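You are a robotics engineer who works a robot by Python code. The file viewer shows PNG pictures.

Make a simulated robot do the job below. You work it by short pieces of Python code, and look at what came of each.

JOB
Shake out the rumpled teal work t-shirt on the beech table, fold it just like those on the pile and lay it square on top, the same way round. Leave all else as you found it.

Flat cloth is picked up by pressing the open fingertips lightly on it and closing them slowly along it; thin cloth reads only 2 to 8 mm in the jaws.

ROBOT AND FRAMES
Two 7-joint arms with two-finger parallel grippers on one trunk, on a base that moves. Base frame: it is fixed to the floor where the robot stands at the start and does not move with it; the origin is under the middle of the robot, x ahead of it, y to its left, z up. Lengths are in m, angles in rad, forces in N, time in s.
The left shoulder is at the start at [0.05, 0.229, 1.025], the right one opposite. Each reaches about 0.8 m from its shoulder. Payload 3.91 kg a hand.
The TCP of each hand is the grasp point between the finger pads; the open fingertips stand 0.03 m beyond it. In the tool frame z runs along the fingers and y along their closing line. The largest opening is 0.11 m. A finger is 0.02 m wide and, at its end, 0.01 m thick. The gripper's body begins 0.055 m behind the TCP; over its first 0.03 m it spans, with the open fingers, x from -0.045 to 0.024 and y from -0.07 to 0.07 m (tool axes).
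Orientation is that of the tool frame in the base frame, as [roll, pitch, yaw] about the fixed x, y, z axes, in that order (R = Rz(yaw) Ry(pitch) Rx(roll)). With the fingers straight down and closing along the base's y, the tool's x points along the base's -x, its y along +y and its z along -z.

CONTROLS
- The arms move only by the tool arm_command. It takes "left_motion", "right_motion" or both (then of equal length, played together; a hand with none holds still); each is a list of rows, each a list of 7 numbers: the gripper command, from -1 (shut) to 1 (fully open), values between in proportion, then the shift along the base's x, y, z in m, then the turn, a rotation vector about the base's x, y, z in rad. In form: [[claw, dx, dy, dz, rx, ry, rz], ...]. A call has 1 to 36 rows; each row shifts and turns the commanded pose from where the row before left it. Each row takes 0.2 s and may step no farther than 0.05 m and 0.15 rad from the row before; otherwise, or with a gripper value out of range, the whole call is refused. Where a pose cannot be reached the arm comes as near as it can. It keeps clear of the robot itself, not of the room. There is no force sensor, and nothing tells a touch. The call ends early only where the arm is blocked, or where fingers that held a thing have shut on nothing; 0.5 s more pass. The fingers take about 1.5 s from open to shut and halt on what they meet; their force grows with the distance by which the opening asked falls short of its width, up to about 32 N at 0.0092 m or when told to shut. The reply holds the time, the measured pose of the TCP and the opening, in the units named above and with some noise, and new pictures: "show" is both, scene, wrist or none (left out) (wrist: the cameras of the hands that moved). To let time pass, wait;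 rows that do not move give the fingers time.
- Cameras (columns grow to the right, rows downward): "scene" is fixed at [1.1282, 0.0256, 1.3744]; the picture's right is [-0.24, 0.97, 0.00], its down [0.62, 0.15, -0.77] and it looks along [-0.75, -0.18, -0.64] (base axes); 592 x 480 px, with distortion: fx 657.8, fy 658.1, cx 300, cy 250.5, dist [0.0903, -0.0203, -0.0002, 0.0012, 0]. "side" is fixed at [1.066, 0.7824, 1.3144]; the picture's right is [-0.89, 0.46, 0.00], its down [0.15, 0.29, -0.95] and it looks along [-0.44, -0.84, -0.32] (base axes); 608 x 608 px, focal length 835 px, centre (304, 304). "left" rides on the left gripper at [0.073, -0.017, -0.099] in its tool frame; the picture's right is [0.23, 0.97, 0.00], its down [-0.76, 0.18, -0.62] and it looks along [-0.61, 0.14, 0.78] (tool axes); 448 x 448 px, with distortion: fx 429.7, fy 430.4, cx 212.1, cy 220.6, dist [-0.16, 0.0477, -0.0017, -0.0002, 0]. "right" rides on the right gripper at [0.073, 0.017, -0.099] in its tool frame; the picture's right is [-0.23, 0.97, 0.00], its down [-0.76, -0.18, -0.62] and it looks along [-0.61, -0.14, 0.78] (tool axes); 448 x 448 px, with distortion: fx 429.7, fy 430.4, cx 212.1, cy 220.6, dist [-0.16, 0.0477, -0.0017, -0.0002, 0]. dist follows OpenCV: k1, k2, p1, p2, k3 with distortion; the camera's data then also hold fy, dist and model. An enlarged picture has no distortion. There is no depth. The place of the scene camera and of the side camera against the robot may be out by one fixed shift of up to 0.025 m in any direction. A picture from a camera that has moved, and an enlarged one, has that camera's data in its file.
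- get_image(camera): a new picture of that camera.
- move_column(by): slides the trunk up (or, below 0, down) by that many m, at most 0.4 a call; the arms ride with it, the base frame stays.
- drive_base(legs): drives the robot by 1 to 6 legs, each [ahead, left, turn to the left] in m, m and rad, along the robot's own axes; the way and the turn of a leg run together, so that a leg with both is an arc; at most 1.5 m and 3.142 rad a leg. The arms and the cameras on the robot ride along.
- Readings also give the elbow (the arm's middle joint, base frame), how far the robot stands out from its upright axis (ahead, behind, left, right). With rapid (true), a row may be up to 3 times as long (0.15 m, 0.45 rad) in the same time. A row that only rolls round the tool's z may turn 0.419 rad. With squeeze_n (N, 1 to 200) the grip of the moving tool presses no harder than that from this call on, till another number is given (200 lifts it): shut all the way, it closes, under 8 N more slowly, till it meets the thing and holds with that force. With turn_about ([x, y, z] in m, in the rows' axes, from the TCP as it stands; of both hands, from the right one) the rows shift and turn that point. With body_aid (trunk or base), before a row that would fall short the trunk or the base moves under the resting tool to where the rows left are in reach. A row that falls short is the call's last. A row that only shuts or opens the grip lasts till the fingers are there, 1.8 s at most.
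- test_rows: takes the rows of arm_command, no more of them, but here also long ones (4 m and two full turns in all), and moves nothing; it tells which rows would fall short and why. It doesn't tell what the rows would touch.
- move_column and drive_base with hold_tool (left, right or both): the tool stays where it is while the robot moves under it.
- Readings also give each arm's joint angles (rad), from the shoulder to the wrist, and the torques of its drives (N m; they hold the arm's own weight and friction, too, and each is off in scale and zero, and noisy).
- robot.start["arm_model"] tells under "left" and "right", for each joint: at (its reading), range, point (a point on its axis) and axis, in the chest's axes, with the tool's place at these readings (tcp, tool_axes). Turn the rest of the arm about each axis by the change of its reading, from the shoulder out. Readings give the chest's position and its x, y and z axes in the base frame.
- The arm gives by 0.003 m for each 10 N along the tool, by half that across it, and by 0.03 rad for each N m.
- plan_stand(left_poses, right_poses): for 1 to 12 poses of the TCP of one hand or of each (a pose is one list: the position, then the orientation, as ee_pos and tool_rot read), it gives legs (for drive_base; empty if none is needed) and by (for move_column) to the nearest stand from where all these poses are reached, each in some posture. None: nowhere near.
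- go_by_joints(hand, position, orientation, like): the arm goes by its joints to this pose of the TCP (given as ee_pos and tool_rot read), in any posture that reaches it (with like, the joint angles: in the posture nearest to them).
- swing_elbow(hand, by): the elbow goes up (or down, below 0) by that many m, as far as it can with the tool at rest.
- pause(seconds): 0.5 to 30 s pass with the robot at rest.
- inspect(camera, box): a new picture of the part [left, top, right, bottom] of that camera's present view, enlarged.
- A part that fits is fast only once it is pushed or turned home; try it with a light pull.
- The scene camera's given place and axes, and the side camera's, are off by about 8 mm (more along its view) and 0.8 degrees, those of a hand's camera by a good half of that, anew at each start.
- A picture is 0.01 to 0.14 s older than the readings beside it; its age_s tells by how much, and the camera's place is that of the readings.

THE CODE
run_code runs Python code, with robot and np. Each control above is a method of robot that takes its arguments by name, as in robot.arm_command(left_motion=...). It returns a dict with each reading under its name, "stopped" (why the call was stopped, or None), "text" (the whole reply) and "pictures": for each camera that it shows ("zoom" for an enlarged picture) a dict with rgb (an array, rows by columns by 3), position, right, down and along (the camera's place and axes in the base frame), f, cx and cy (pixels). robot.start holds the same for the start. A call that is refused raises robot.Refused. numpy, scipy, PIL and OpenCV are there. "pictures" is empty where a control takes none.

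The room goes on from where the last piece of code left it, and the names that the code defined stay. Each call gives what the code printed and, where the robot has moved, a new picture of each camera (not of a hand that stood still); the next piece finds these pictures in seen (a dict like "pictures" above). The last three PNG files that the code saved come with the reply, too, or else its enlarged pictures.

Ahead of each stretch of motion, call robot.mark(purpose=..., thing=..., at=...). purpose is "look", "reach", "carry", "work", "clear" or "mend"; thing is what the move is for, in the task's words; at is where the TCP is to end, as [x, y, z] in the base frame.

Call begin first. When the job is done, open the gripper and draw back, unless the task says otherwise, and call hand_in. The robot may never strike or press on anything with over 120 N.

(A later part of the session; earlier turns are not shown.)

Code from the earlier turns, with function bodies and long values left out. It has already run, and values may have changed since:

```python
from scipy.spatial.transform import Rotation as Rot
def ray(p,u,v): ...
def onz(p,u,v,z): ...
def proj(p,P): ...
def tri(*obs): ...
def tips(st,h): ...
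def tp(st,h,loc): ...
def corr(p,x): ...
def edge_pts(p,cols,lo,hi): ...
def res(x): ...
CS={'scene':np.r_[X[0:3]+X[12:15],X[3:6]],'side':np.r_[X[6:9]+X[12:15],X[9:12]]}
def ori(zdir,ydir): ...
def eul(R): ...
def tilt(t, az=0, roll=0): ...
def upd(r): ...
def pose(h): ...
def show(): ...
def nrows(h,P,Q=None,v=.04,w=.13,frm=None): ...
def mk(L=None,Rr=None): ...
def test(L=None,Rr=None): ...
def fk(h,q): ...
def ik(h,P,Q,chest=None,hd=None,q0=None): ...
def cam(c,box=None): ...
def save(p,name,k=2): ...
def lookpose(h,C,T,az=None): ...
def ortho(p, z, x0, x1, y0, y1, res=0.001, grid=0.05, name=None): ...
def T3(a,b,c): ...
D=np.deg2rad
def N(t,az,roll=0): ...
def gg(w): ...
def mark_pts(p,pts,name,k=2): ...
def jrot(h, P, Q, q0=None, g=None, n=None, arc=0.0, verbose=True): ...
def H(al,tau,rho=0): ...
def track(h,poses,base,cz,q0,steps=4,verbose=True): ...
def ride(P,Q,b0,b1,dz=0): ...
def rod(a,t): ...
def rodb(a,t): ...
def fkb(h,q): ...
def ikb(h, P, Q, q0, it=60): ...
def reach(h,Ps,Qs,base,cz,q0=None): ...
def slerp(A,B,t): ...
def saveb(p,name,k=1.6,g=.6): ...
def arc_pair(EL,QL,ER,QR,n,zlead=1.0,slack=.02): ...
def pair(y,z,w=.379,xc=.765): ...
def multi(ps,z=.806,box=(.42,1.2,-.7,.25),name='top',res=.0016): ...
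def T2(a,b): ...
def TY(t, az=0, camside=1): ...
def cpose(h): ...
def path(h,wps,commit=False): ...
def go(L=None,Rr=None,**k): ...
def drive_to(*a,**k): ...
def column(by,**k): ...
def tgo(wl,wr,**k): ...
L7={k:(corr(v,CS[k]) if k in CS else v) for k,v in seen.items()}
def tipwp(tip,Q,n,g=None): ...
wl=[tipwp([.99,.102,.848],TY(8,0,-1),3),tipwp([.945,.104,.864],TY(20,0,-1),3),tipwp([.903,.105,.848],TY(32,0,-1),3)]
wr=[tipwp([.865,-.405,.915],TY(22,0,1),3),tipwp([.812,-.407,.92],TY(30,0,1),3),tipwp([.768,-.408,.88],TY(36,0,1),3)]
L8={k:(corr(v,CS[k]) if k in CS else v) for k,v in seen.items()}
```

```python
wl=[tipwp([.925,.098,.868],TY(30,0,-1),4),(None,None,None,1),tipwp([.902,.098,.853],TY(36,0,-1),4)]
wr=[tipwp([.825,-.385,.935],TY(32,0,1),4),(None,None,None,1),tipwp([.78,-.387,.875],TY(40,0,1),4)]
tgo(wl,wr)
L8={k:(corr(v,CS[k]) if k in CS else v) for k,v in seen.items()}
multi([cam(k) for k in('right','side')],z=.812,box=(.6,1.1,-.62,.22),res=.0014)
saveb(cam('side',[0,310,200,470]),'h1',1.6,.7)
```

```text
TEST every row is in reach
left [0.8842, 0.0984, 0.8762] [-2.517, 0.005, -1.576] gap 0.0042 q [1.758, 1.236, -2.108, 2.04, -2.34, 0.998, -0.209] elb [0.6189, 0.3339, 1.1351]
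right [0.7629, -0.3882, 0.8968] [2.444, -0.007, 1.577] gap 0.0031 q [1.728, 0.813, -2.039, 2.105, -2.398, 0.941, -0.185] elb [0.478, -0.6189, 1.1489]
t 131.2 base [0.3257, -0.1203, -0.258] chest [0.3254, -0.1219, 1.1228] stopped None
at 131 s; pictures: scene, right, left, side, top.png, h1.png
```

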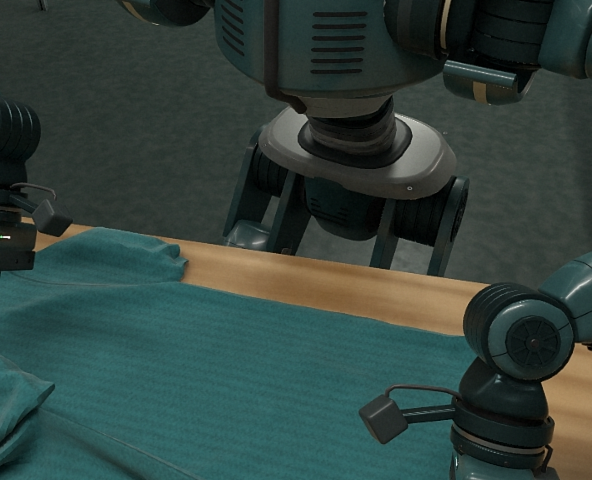

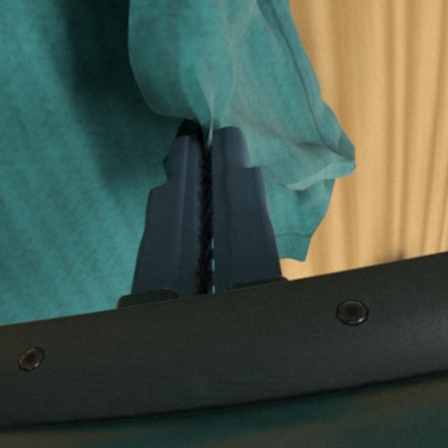

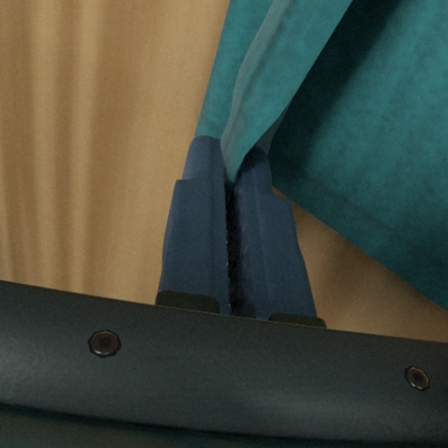

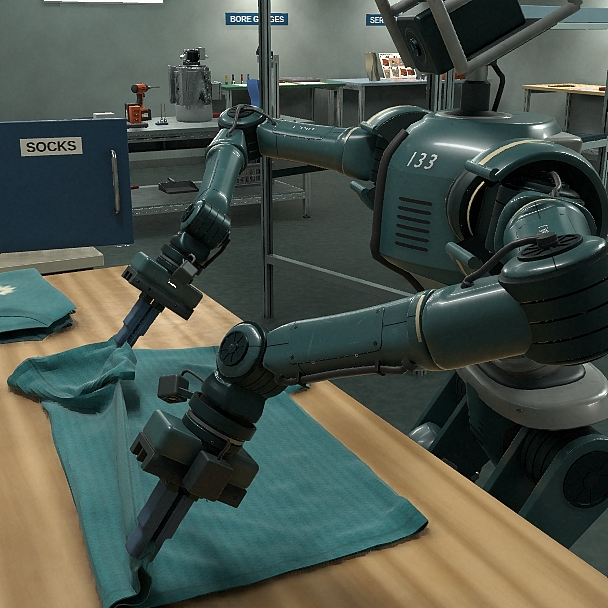

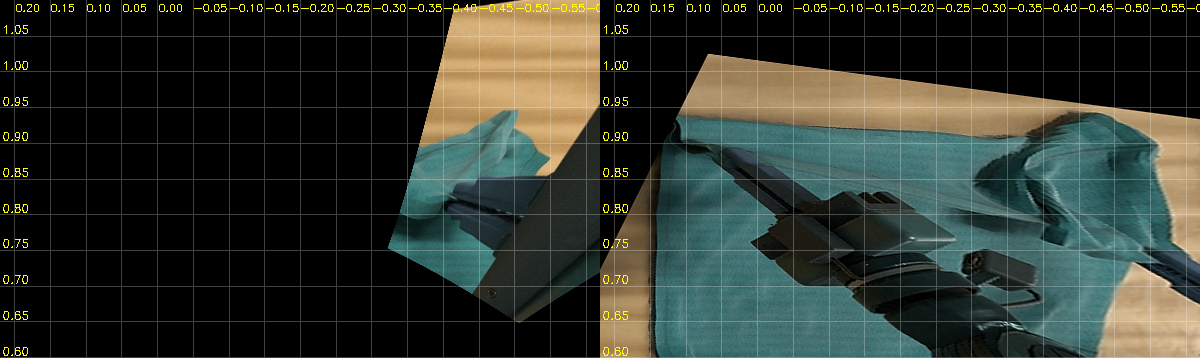

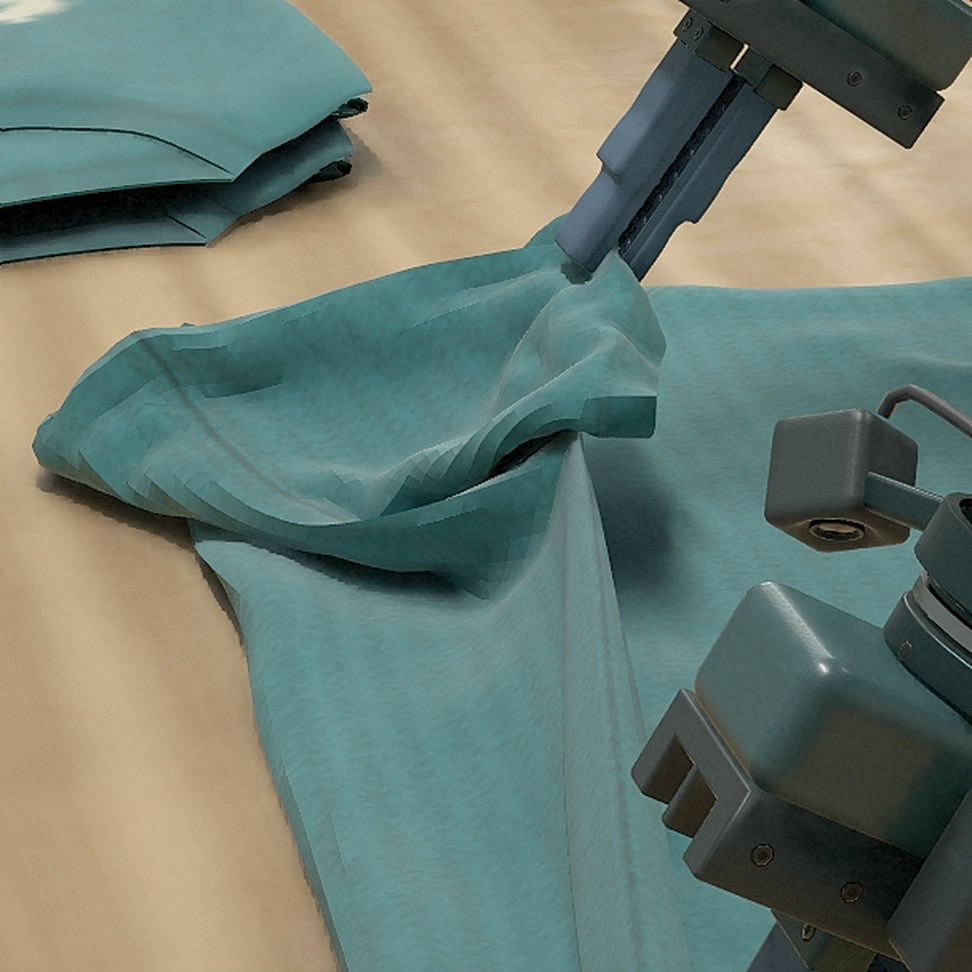

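```python
m1=cam('side',[0,310,200,470]);m2=cam('scene',[0,330,150,480]);m3=cam('right',[110,0,400,290])
saveb(m2,'h2',1.6,.7);saveb(m3,'h3',2,.8)
print('cuff low',tri((m1,655/1.6,400/1.6),(L8['scene'],54,385)))
print('armpit',tri((m1,572/1.6,435/1.6),(L8['scene'],42,408)))
print('shoulder',tri((m1,145/1.6,335/1.6),(L8['right'],338,150)))
print('bulge',tri((m1,35/1.6,440/1.6),(L8['right'],355,160)))
```

```text
cuff low (array([ 0.7916, -0.291 ,  0.8681]), [0.0015, 0.0015])
armpit (array([ 0.8154, -0.291 ,  0.8625]), [0.0004, 0.0004])
shoulder (array([ 0.8991, -0.4877,  0.8293]), [0.0089, 0.0089])
bulge (array([ 0.9382, -0.5222,  0.7969]), [0.0027, 0.0027])
at 131 s; pictures: h2.png, h3.png
```

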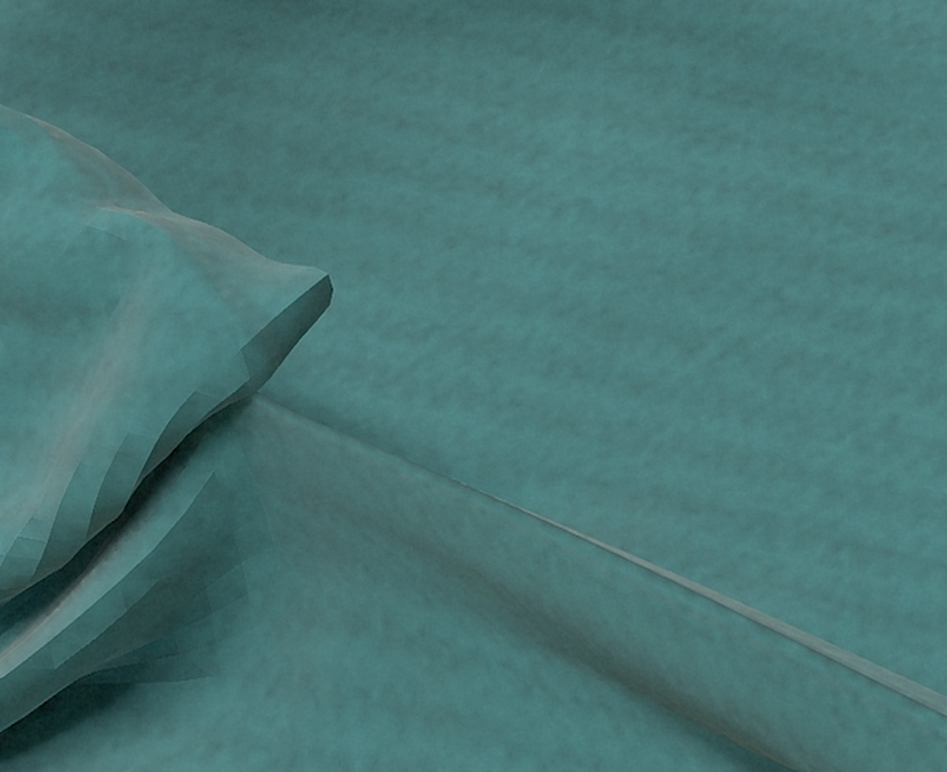

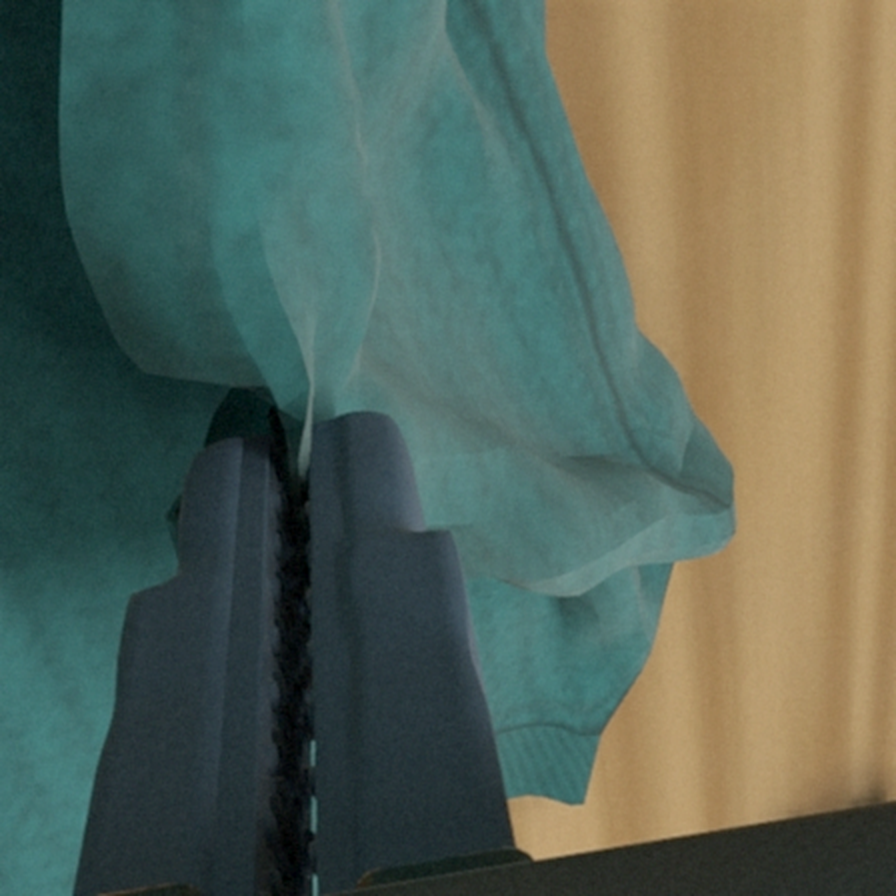

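```python
wl=[tipwp([.925,.103,.868],TY(28,0,-1),4),tipwp([.948,.105,.872],TY(20,0,-1),4)]
wr=[tipwp([.83,-.362,.925],TY(32,0,1),4),tipwp([.90,-.362,.955],TY(22,0,1),4)]
robot.mark(purpose='mend',thing='teal work t-shirt',at=[.89,-.362,.98])
tgo(wl,wr)
multi([cam(k) for k in('right','side')],z=.806,box=(.6,1.1,-.62,.22),res=.0014)
```

```text
TEST every row is in reach
left [0.938, 0.1053, 0.8995] [-2.784, 0.002, -1.574] gap 0.0042 q [1.824, 1.068, -2.058, 1.656, -1.761, 1.065, -0.66] elb [0.6558, 0.2998, 1.156]
right [0.8894, -0.3629, 0.9825] [2.756, -0.002, 1.578] gap 0.0031 q [1.831, 0.386, -1.874, 1.333, -1.532, 1.129, -0.873] elb [0.5671, -0.525, 1.1929]
t 134.2 base [0.3257, -0.1203, -0.258] chest [0.3254, -0.122, 1.1237] stopped None
at 134 s; pictures: scene, right, left, side, top.png
```

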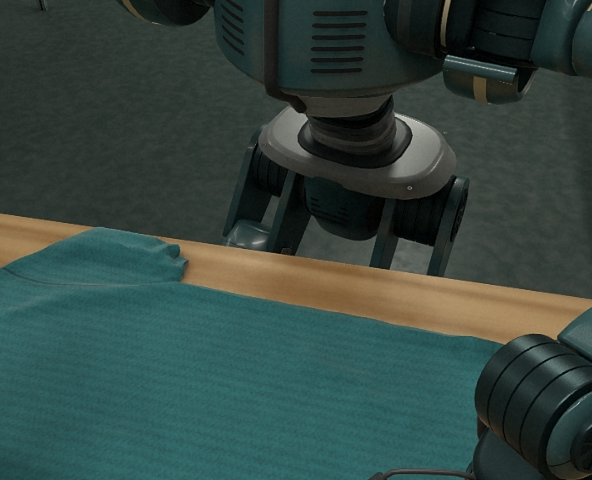

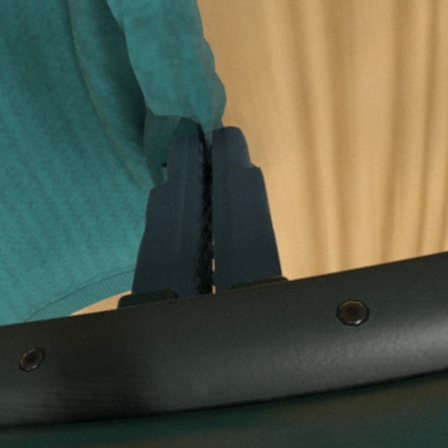

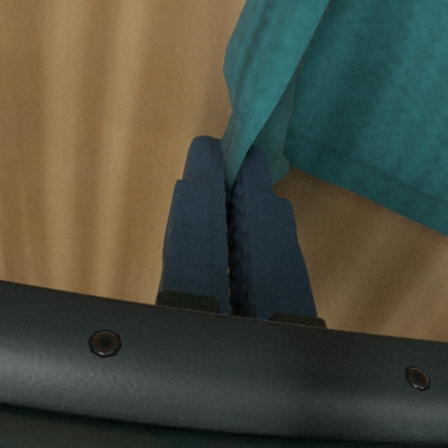

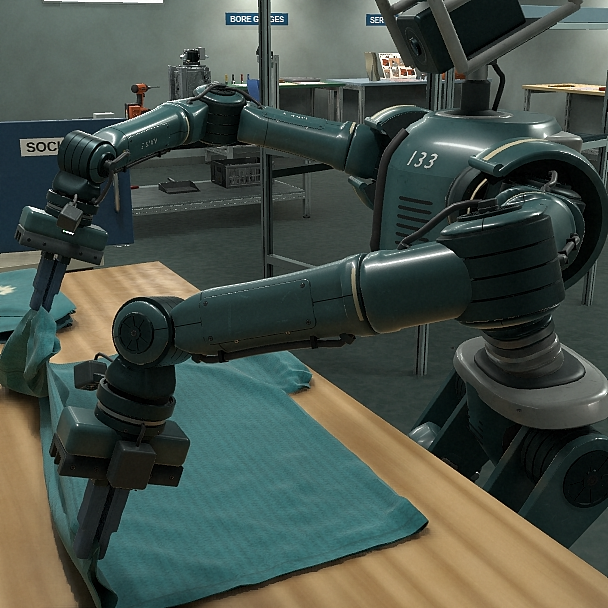

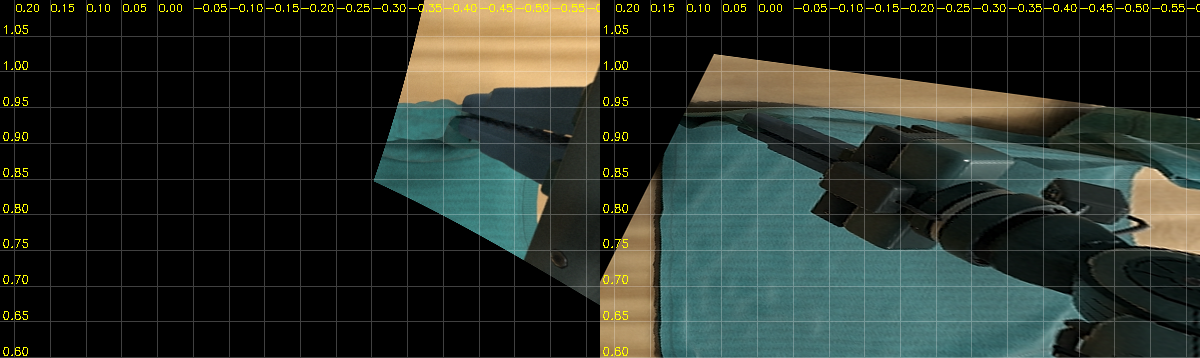

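```python
m1=cam('side',[0,295,130,425]);saveb(m1,'h1',1.6,.6);m3=cam('right',[50,0,270,220]);saveb(m3,'h3',2,.7);saveb(cam('side',[20,400,140,608]),'h2',1.4,.6)
```

```text
at 134 s; pictures: h1.png, h3.png, h2.png
```

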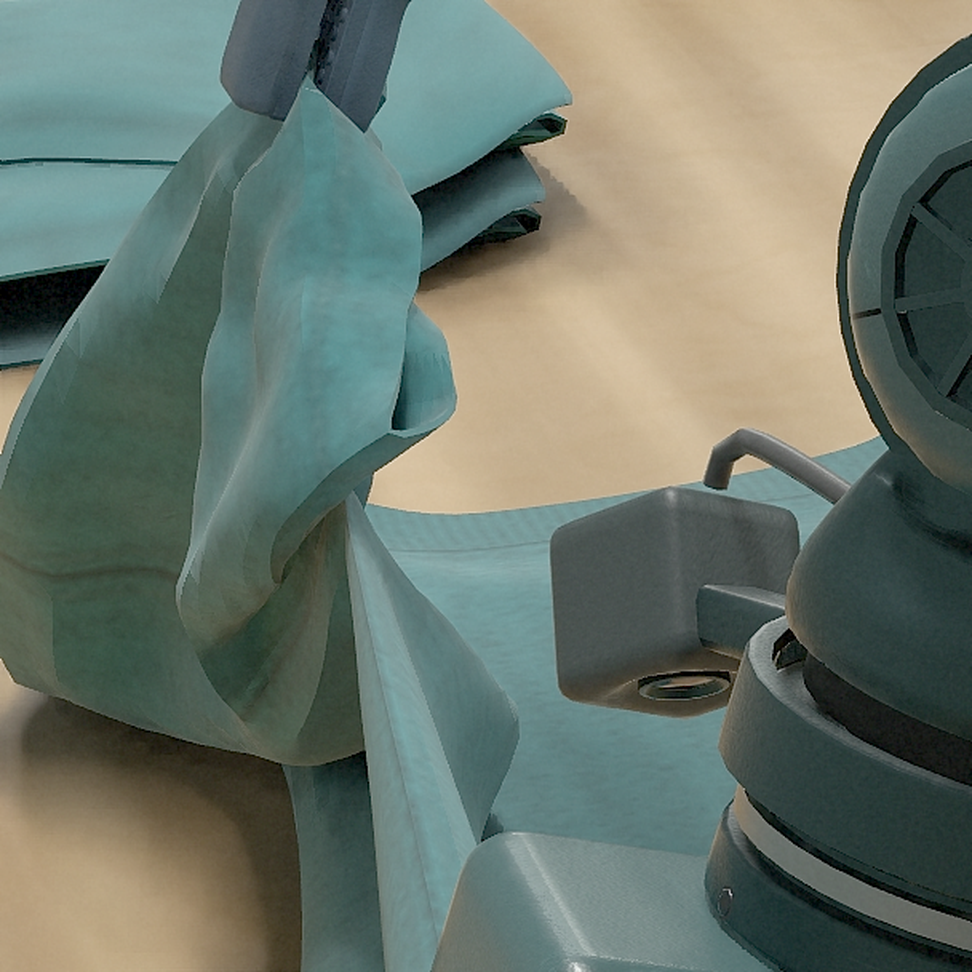

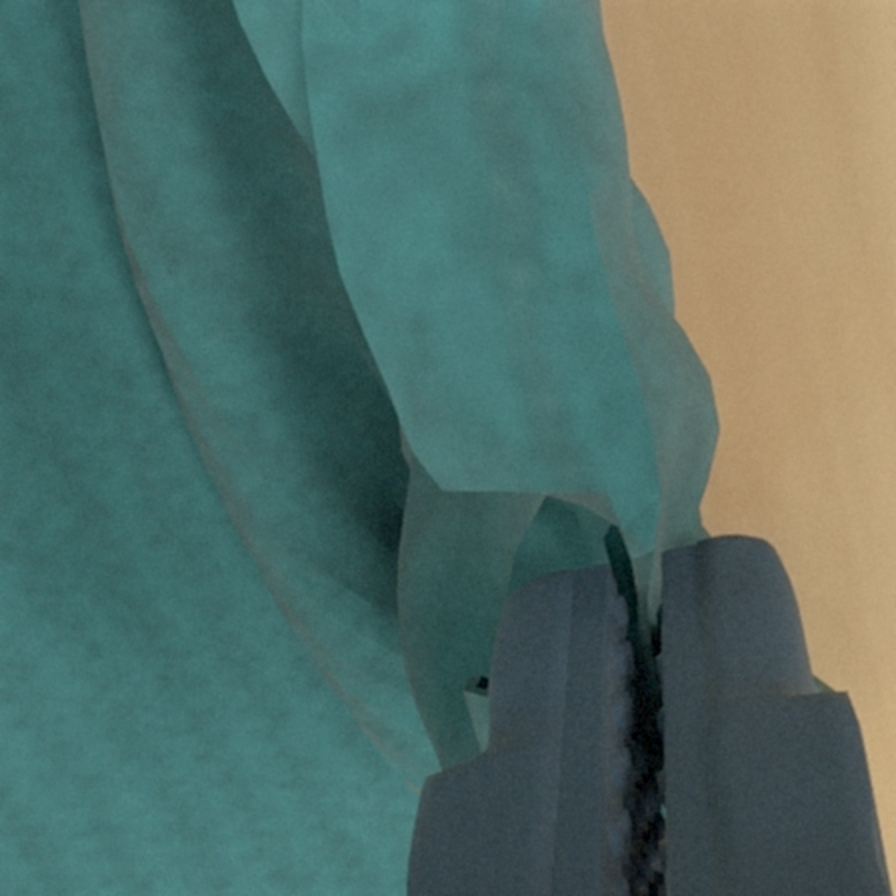

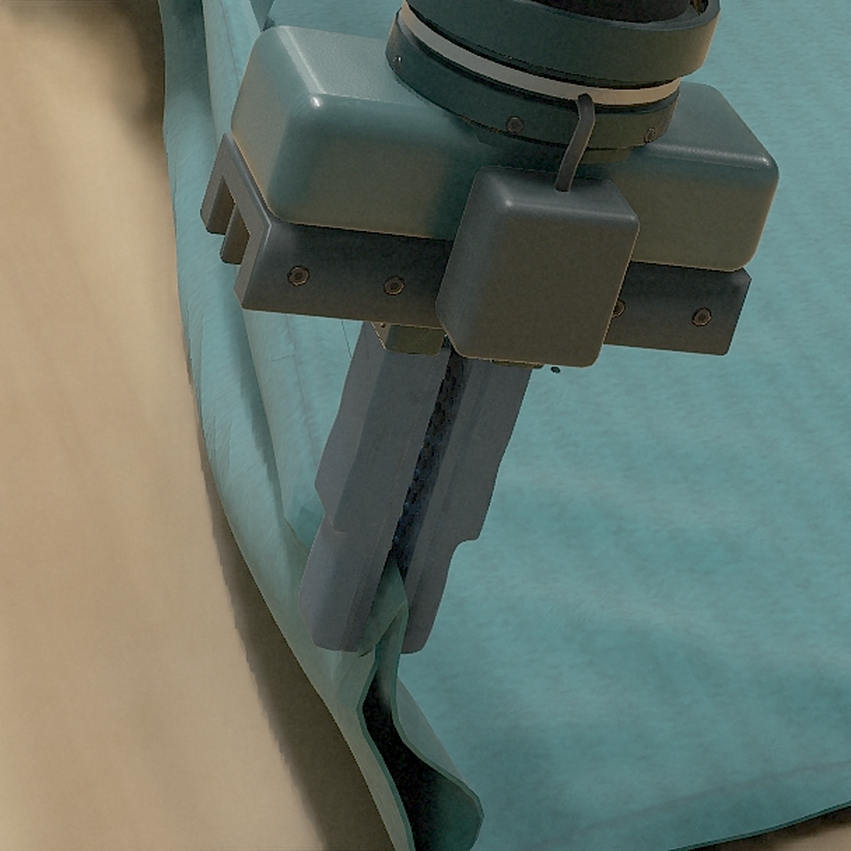

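```python
wl=[tipwp([.97,.105,.878],TY(15,0,-1),3),tipwp([.995,.105,.868],TY(12,0,-1),3)]
wr=[tipwp([.95,-.368,.985],TY(24,0,1),3),tipwp([1.01,-.37,.965],TY(28,0,1),3)]
tgo(wl,wr)
multi([cam(k) for k in('right','side')],z=.806,box=(.6,1.1,-.62,.22),res=.0014)
```

```text
TEST every row is in reach
left [0.9882, 0.1048, 0.8973] [-2.929, 0.0, -1.578] gap 0.0042 q [1.735, 0.873, -1.99, 1.25, -1.501, 1.154, -0.948] elb [0.6941, 0.251, 1.1512]
right [0.9971, -0.3715, 0.9907] [2.654, -0.005, 1.573] gap 0.0031 q [1.695, 0.061, -1.784, 0.604, -1.468, 1.089, -1.267] elb [0.6139, -0.4339, 1.1579]
t 136.1 base [0.3257, -0.1203, -0.258] chest [0.3252, -0.122, 1.1237] stopped None
at 137 s; pictures: scene, right, left, side, top.png
```

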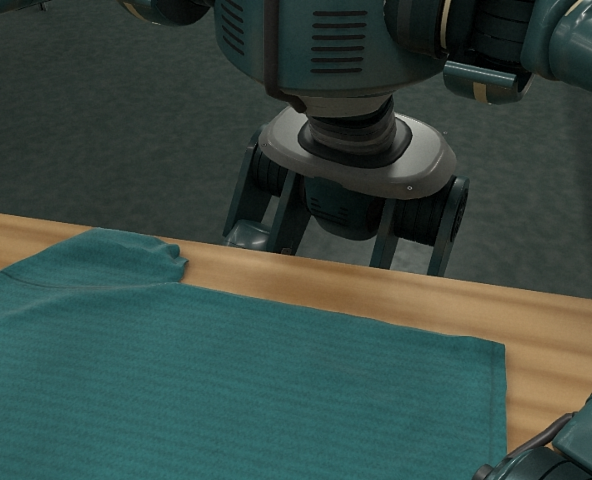

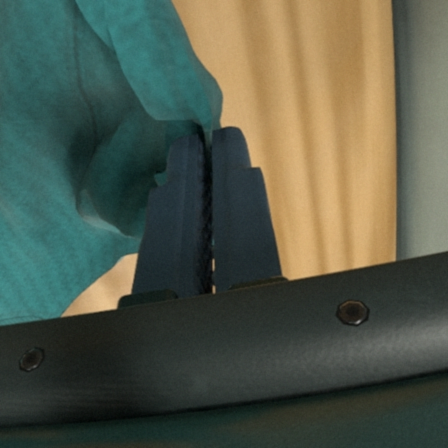

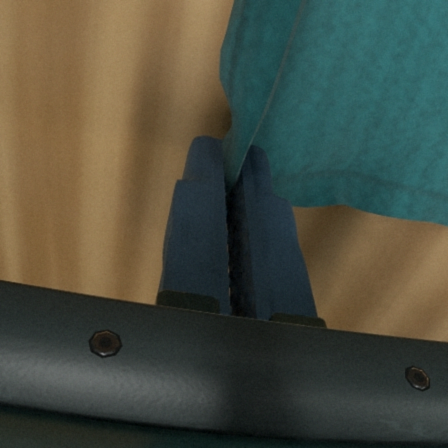

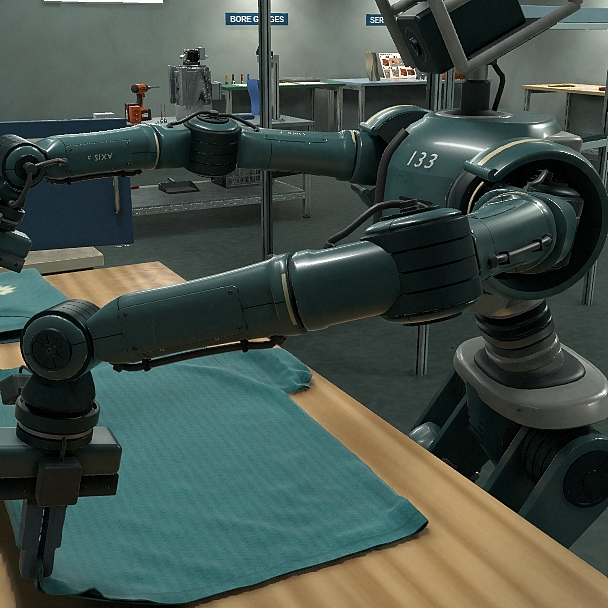

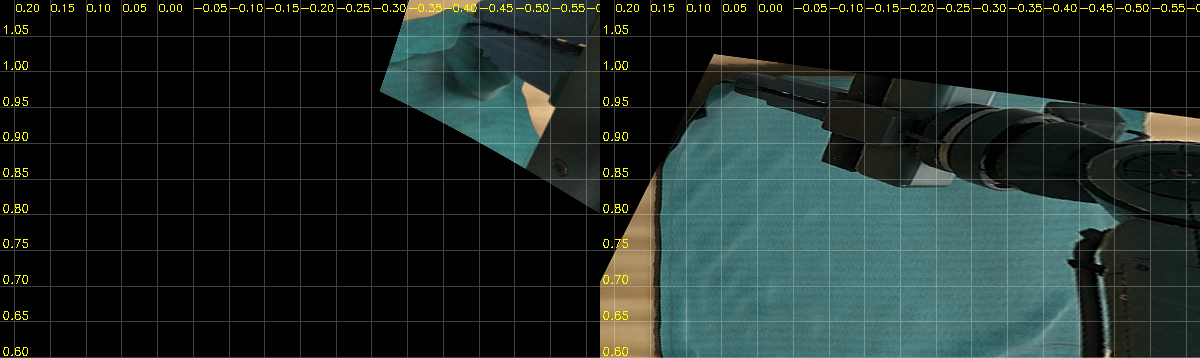

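```python
wl=[tipwp([.955,.105,.87],TY(18,0,-1),3),tipwp([.922,.105,.862],TY(28,0,-1),3),tipwp([.90,.105,.847],TY(36,0,-1),3),tipwp([.892,.105,.838],TY(40,0,-1),2)]
wr=[tipwp([.95,-.362,.972],TY(28,0,1),3),tipwp([.875,-.358,.955],TY(32,0,1),3),tipwp([.812,-.356,.905],TY(38,0,1),3),tipwp([.785,-.356,.862],TY(42,0,1),2)]
robot.mark(purpose='work',thing='teal work t-shirt',at=[.765,-.356,.885])
tgo(wl,wr)
multi([cam(k) for k in('right','side')],z=.809,box=(.6,1.1,-.62,.22),res=.0014)
saveb(cam('side',[0,310,200,470]),'h1',1.6,.7)
```

```text
TEST every row is in reach
left [0.873, 0.1052, 0.8613] [-2.44, 0.003, -1.571] gap 0.0039 q [1.712, 1.274, -2.15, 2.094, -2.541, 0.974, -0.077] elb [0.61, 0.3409, 1.127]
right [0.7657, -0.3568, 0.8834] [2.41, 0.0, 1.576] gap 0.0031 q [1.709, 0.695, -2.08, 2.1, -2.513, 0.983, -0.017] elb [0.508, -0.5981, 1.1482]
t 139.4 base [0.3257, -0.1203, -0.258] chest [0.3253, -0.122, 1.1232] stopped None
at 140 s; pictures: scene, right, left, side, top.png, h1.png
```

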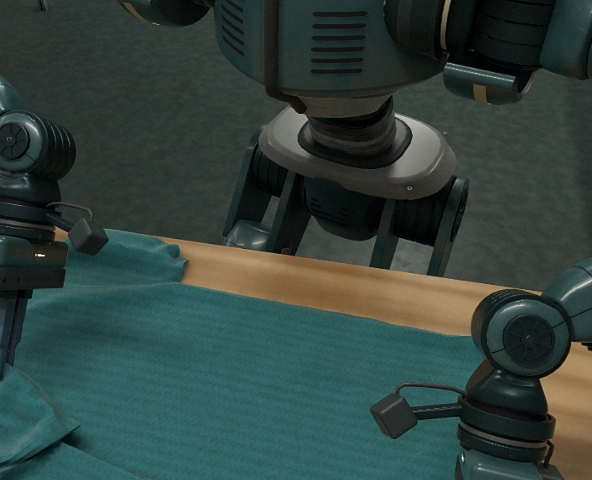

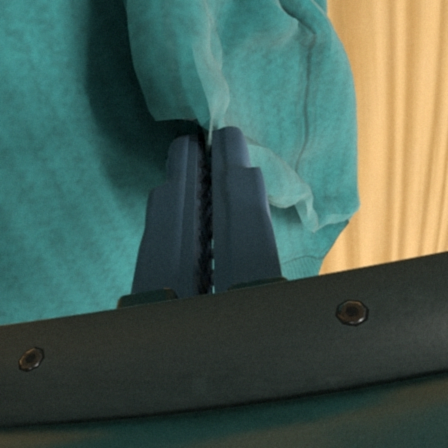

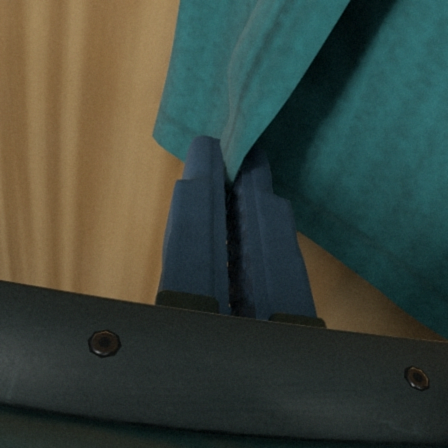

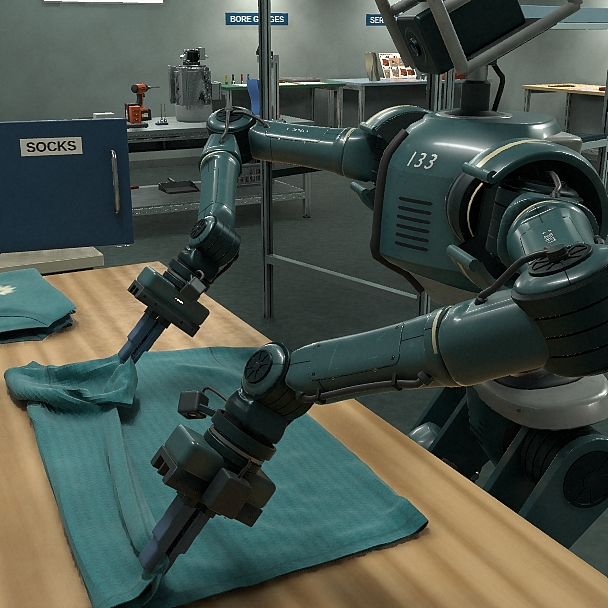

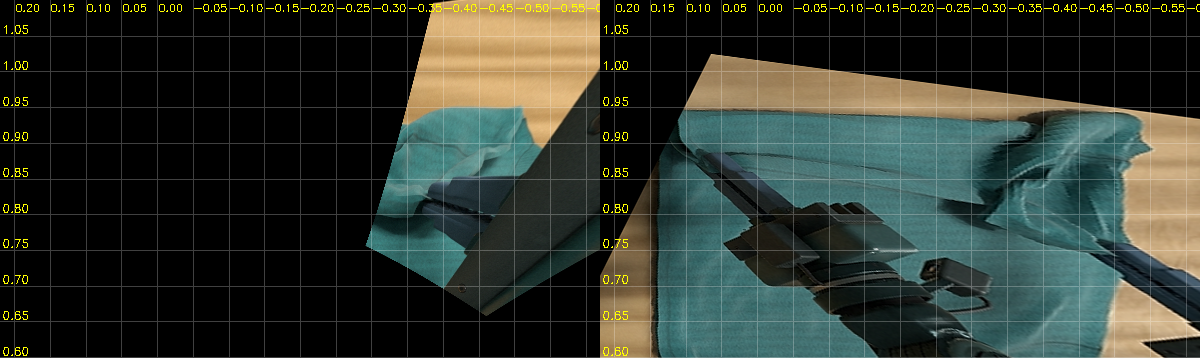

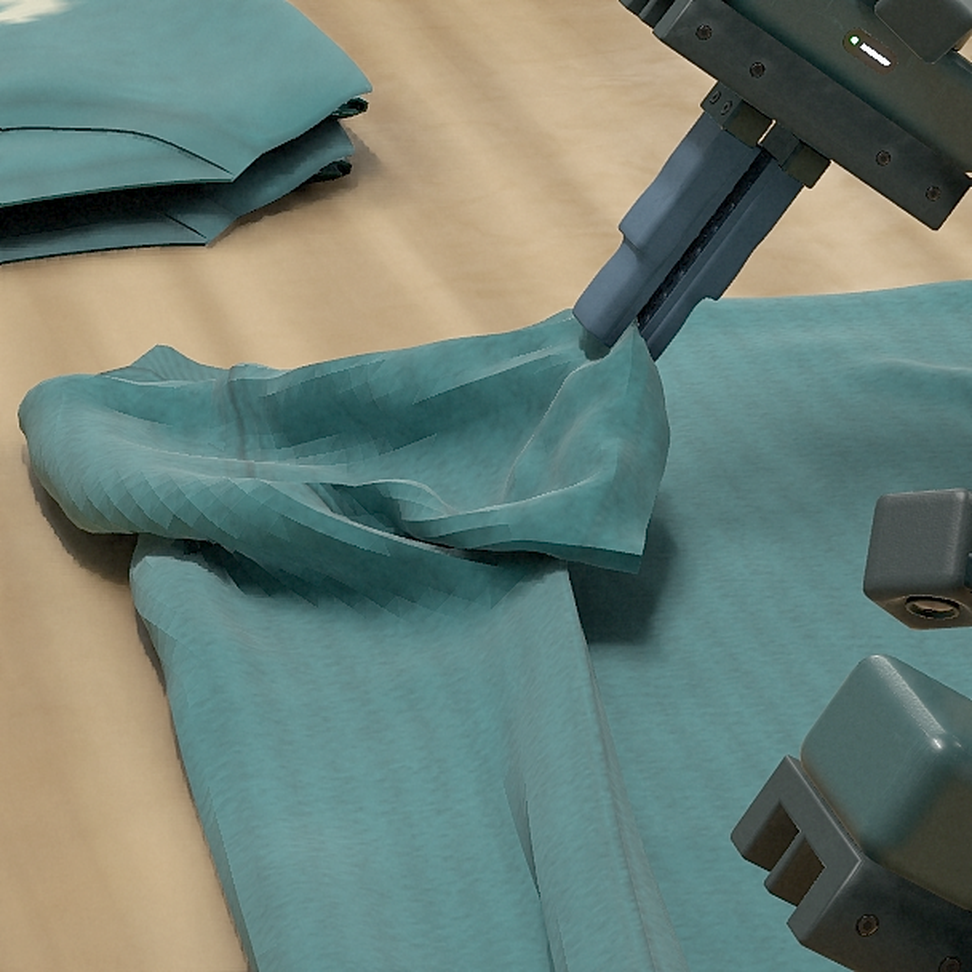

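```python
QLf=TY(44,0,-1);QRf=TY(44,0,1)
wl=[tipwp([.88,.113,.826],QLf,3),(None,None,gg(.022),1),(None,None,None,1),tipwp([.845,.113,.85],QLf,3,gg(.025)),tipwp([.80,.113,.93],TY(30,0,-1),3,gg(.045))]
wr=[tipwp([.772,-.36,.832],QRf,3),(None,None,gg(.022),1),(None,None,None,1),tipwp([.74,-.36,.858],QRf,3,gg(.025)),tipwp([.71,-.36,.94],TY(30,0,1),3,gg(.045))]
tgo(wl,wr)
```

```text
TEST every row is in reach
left [0.7848, 0.113, 0.9557] [-2.618, 0.006, -1.576] gap 0.0451 q [1.93, 1.518, -1.944, 2.398, -2.056, 1.339, -0.379] elb [0.5451, 0.3761, 1.1269]
right [0.6957, -0.3609, 0.9656] [2.62, 0.002, 1.572] gap 0.0451 q [2.002, 0.817, -2.005, 2.3, -1.948, 1.122, -0.243] elb [0.4621, -0.6159, 1.2077]
t 142.6 base [0.3257, -0.1203, -0.258] chest [0.3253, -0.122, 1.1218] stopped None
at 143 s; pictures: scene, right, left, side
```

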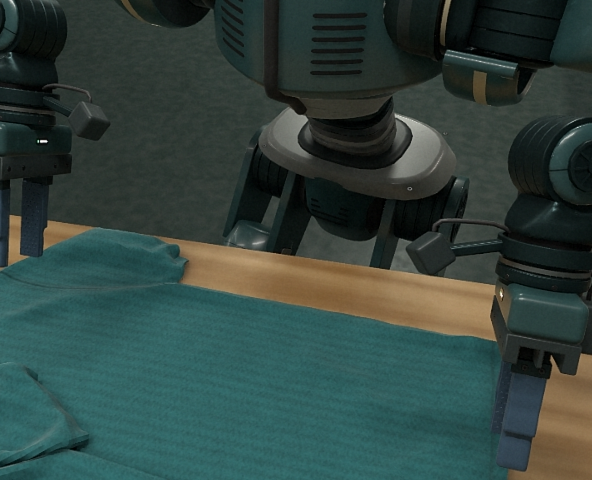

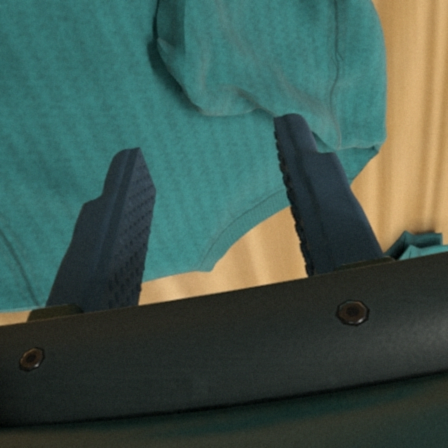

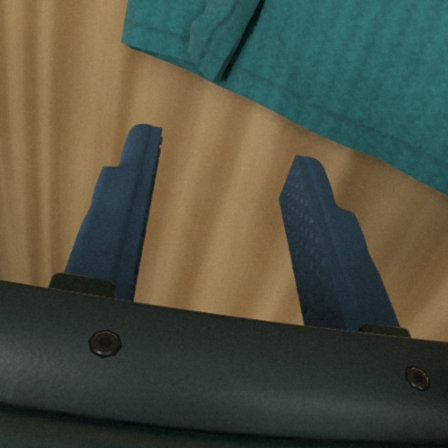

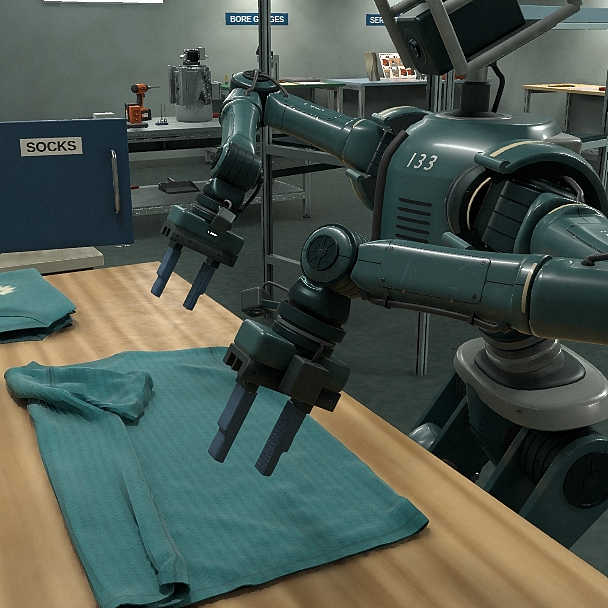

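```python
L9={k:(corr(v,CS[k]) if k in CS else v) for k,v in seen.items()}
multi([L9[k] for k in('left','right','side','scene')],z=.807,box=(.45,1.05,-.62,.22),res=.0014)
saveb(cam('side',[80,508,220,608]),'h1',1.5,.6);saveb(cam('side',[0,340,170,460]),'h2',1.6,.7)
```

```text
at 143 s; pictures: top.png, h1.png, h2.png
```

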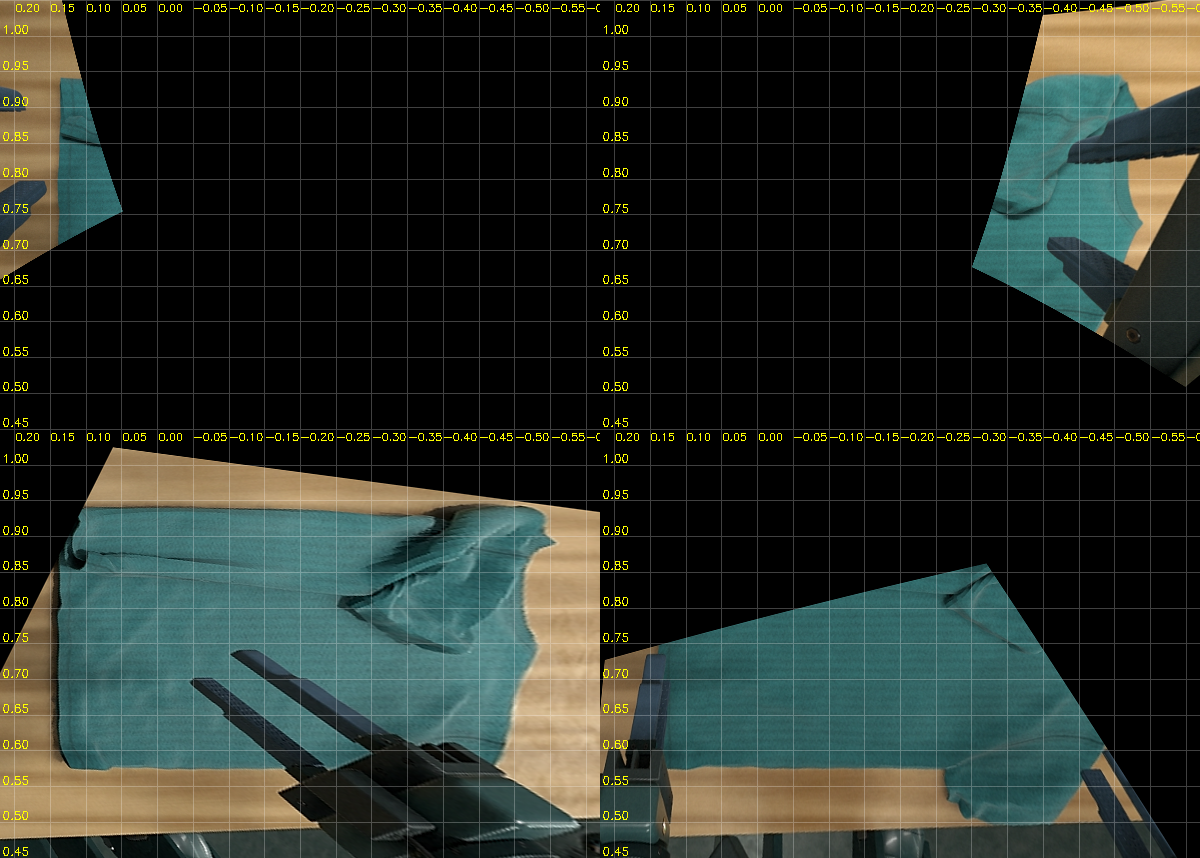

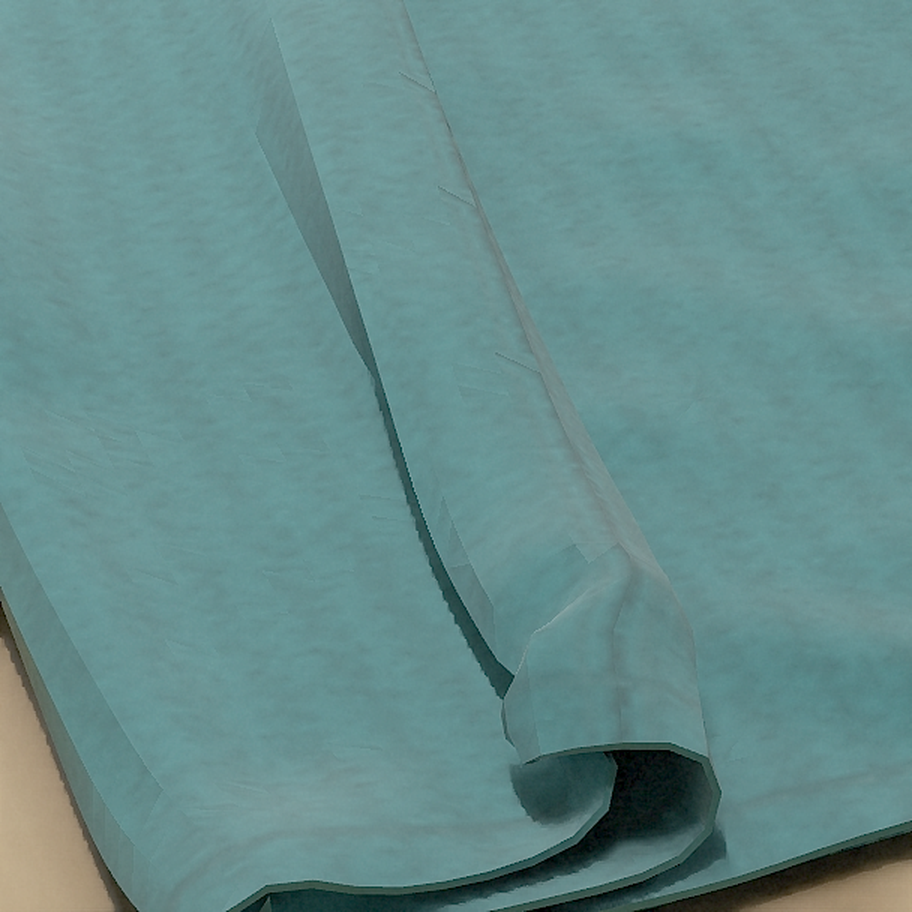

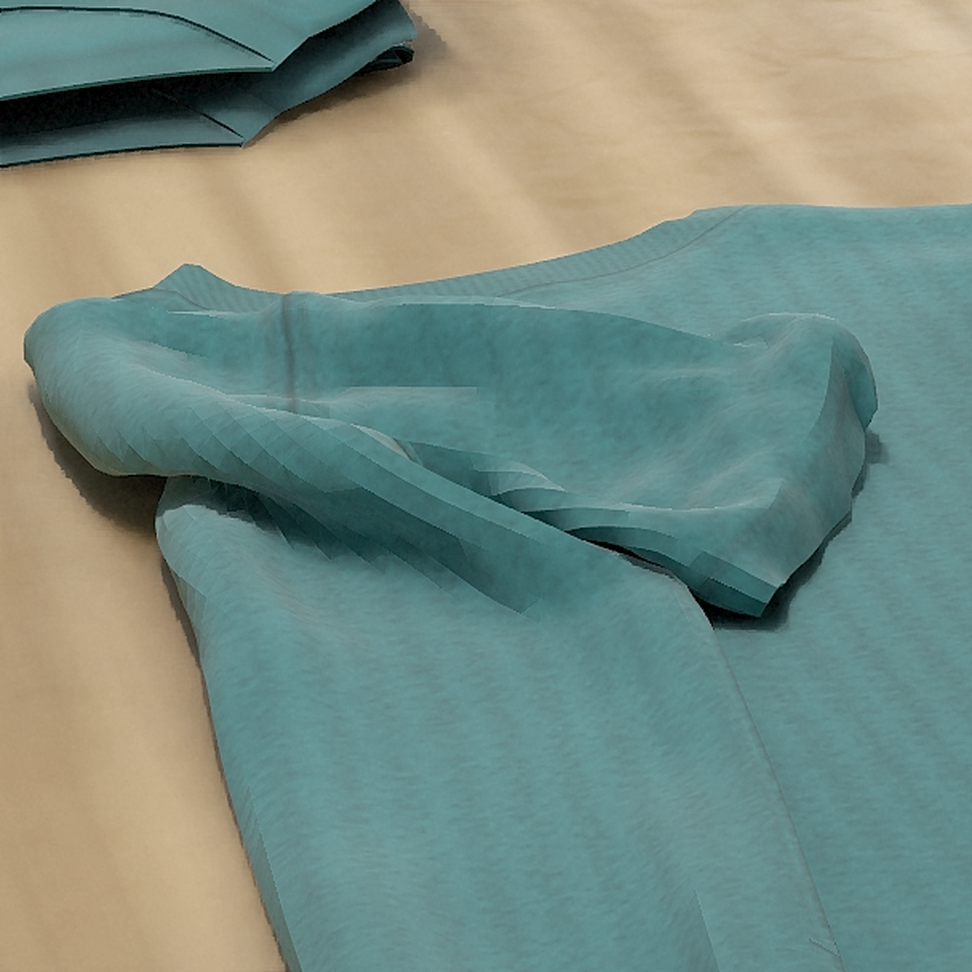

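```python
base=[.27,-.10,D(3)];cz=1.20
for h,tip,Q in(('left',[.59,.11,.80],TY(0,0,-1)),('left',[.75,.11,.825],TY(-22,0,-1)),('right',[.515,-.335,.805],TY(0,0,1)),('right',[.68,-.345,.975],TY(0,0,1)),('right',[.85,-.345,.84],TY(-12,0,1))):
    q,e,d,el=reach(h,[np.array(tip)-Q[:,2]*.03],[Q],base,cz);print(h,tip,q[0].round(2),e.round(3),d.round(2),el[0])
robot.mark(purpose='reach',thing='teal work t-shirt',at=[.59,.11,.83])
column(.08);drive_to(*base)
QL=TY(0,0,-1);QR=TY(0,0,1)
aL=np.array([.59,.108,.895]);aR=np.array([.52,-.335,.905])
n=max(nrows('left',aL,QL),nrows('right',aR,QR));print(n)
tgo([(aL,QL,gg(.036),n)],[(aR,QR,gg(.045),n)])
```

```text
left [0.59, 0.11, 0.8] [ 1.44  0.85 -2.08  2.11 -2.    1.11 -0.23] [0.] [0.15] [0.5107 0.3634 1.161 ]
left [0.75, 0.11, 0.825] [ 1.39  0.39 -1.86  1.02 -1.31  1.51 -1.03] [0.] [0.23] [0.5903 0.2473 1.1424]
right [0.515, -0.335, 0.805] [ 1.36  1.18 -2.18  2.42 -2.27  1.14 -0.1 ] [0.] [0.09] [ 0.4737 -0.5997  1.1613]
right [0.68, -0.345, 0.975] [ 1.76  1.1  -1.81  2.06 -1.53  1.47 -0.57] [0.] [0.23] [ 0.5016 -0.5851  1.225 ]
right [0.85, -0.345, 0.84] [ 1.41  0.44 -1.83  0.75 -1.36  1.44 -1.23] [0.] [0.23] [ 0.6217 -0.4256  1.1489]
7
TEST right hand would fall short: row 5, 6, 7 (row 5: joint 4 at its end (1 is at the shoulder); short by 0.013 m and 0.017 rad; the last pose is in reach with the trunk moved by 0.05 m; with body_aid the robot looks for a place from which the rows are in reach)
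at 146 s; pictures: scene, right, left, side
```

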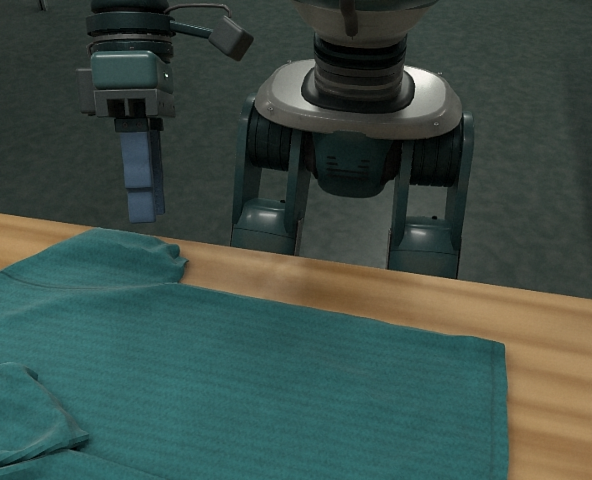

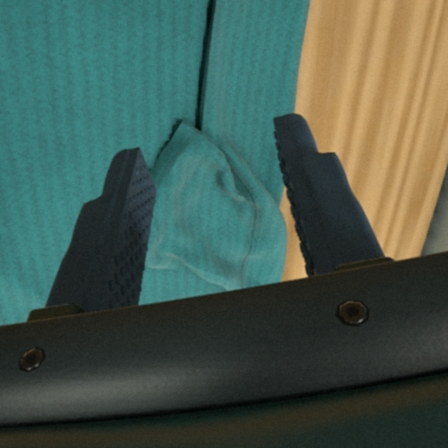

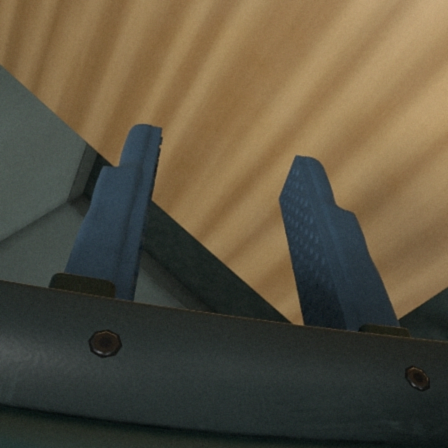

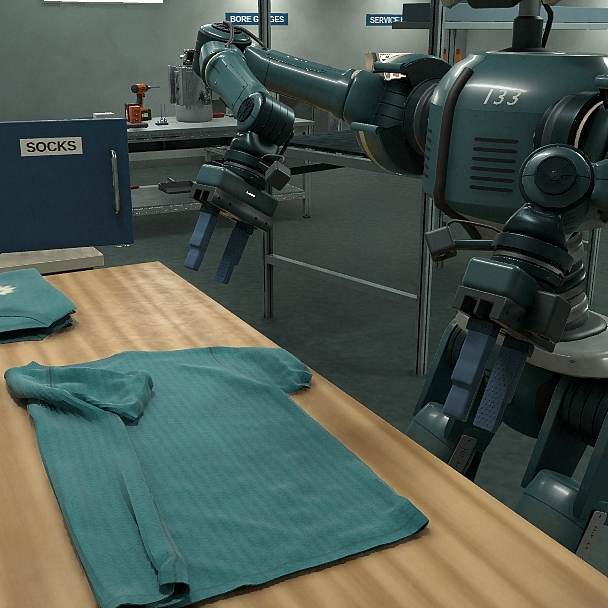

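```python
ortho(seen['right'],.812,.68,1.0,-.56,-.1,res=.0006,name='top')
show()
QR=Rot.from_euler('x',D(15)).as_matrix()@TY(0,0,1);print(QR[:,2])
aR=np.array([.527,-.345,.872])
tgo([(aL,QL,gg(.036),7)],[([.57,-.345,.90],QR,gg(.045),5),(aR,QR,None,2)])
```

```text
left [0.6337, 0.2642, 1.0355] [-2.616, 0.006, -1.26] gap 0.0451 q [1.995, 1.517, -2.016, 2.398, -2.059, 1.332, -0.375] elb [0.3241, 0.44, 1.209]
right [0.6959, -0.2144, 1.0461] [2.62, 0.0, 1.888] gap 0.0451 q [1.995, 0.819, -2.0, 2.299, -1.951, 1.124, -0.244] elb [0.553, -0.53, 1.288]
t 145.9 base [0.2684, -0.1004, 0.058] chest [0.2697, -0.1019, 1.2027] stopped None
[ 0.      0.2588 -0.9659]
TEST every row is in reach
left [0.5903, 0.1084, 0.8947] [-3.138, 0.0, -1.567] gap 0.0364 q [1.644, 0.876, -2.107, 2.218, -1.84, 1.164, -0.239] elb [0.505, 0.3693, 1.2081]
right [0.5268, -0.345, 0.872] [3.14, -0.263, 1.573] gap 0.0451 q [1.496, 1.471, -2.178, 2.423, -1.984, 0.915, -0.513] elb [0.3969, -0.631, 1.188]
t 147.9 base [0.2682, -0.1003, 0.058] chest [0.2697, -0.1017, 1.2026] stopped None
at 148 s; pictures: scene, right, left, side, top.png
```

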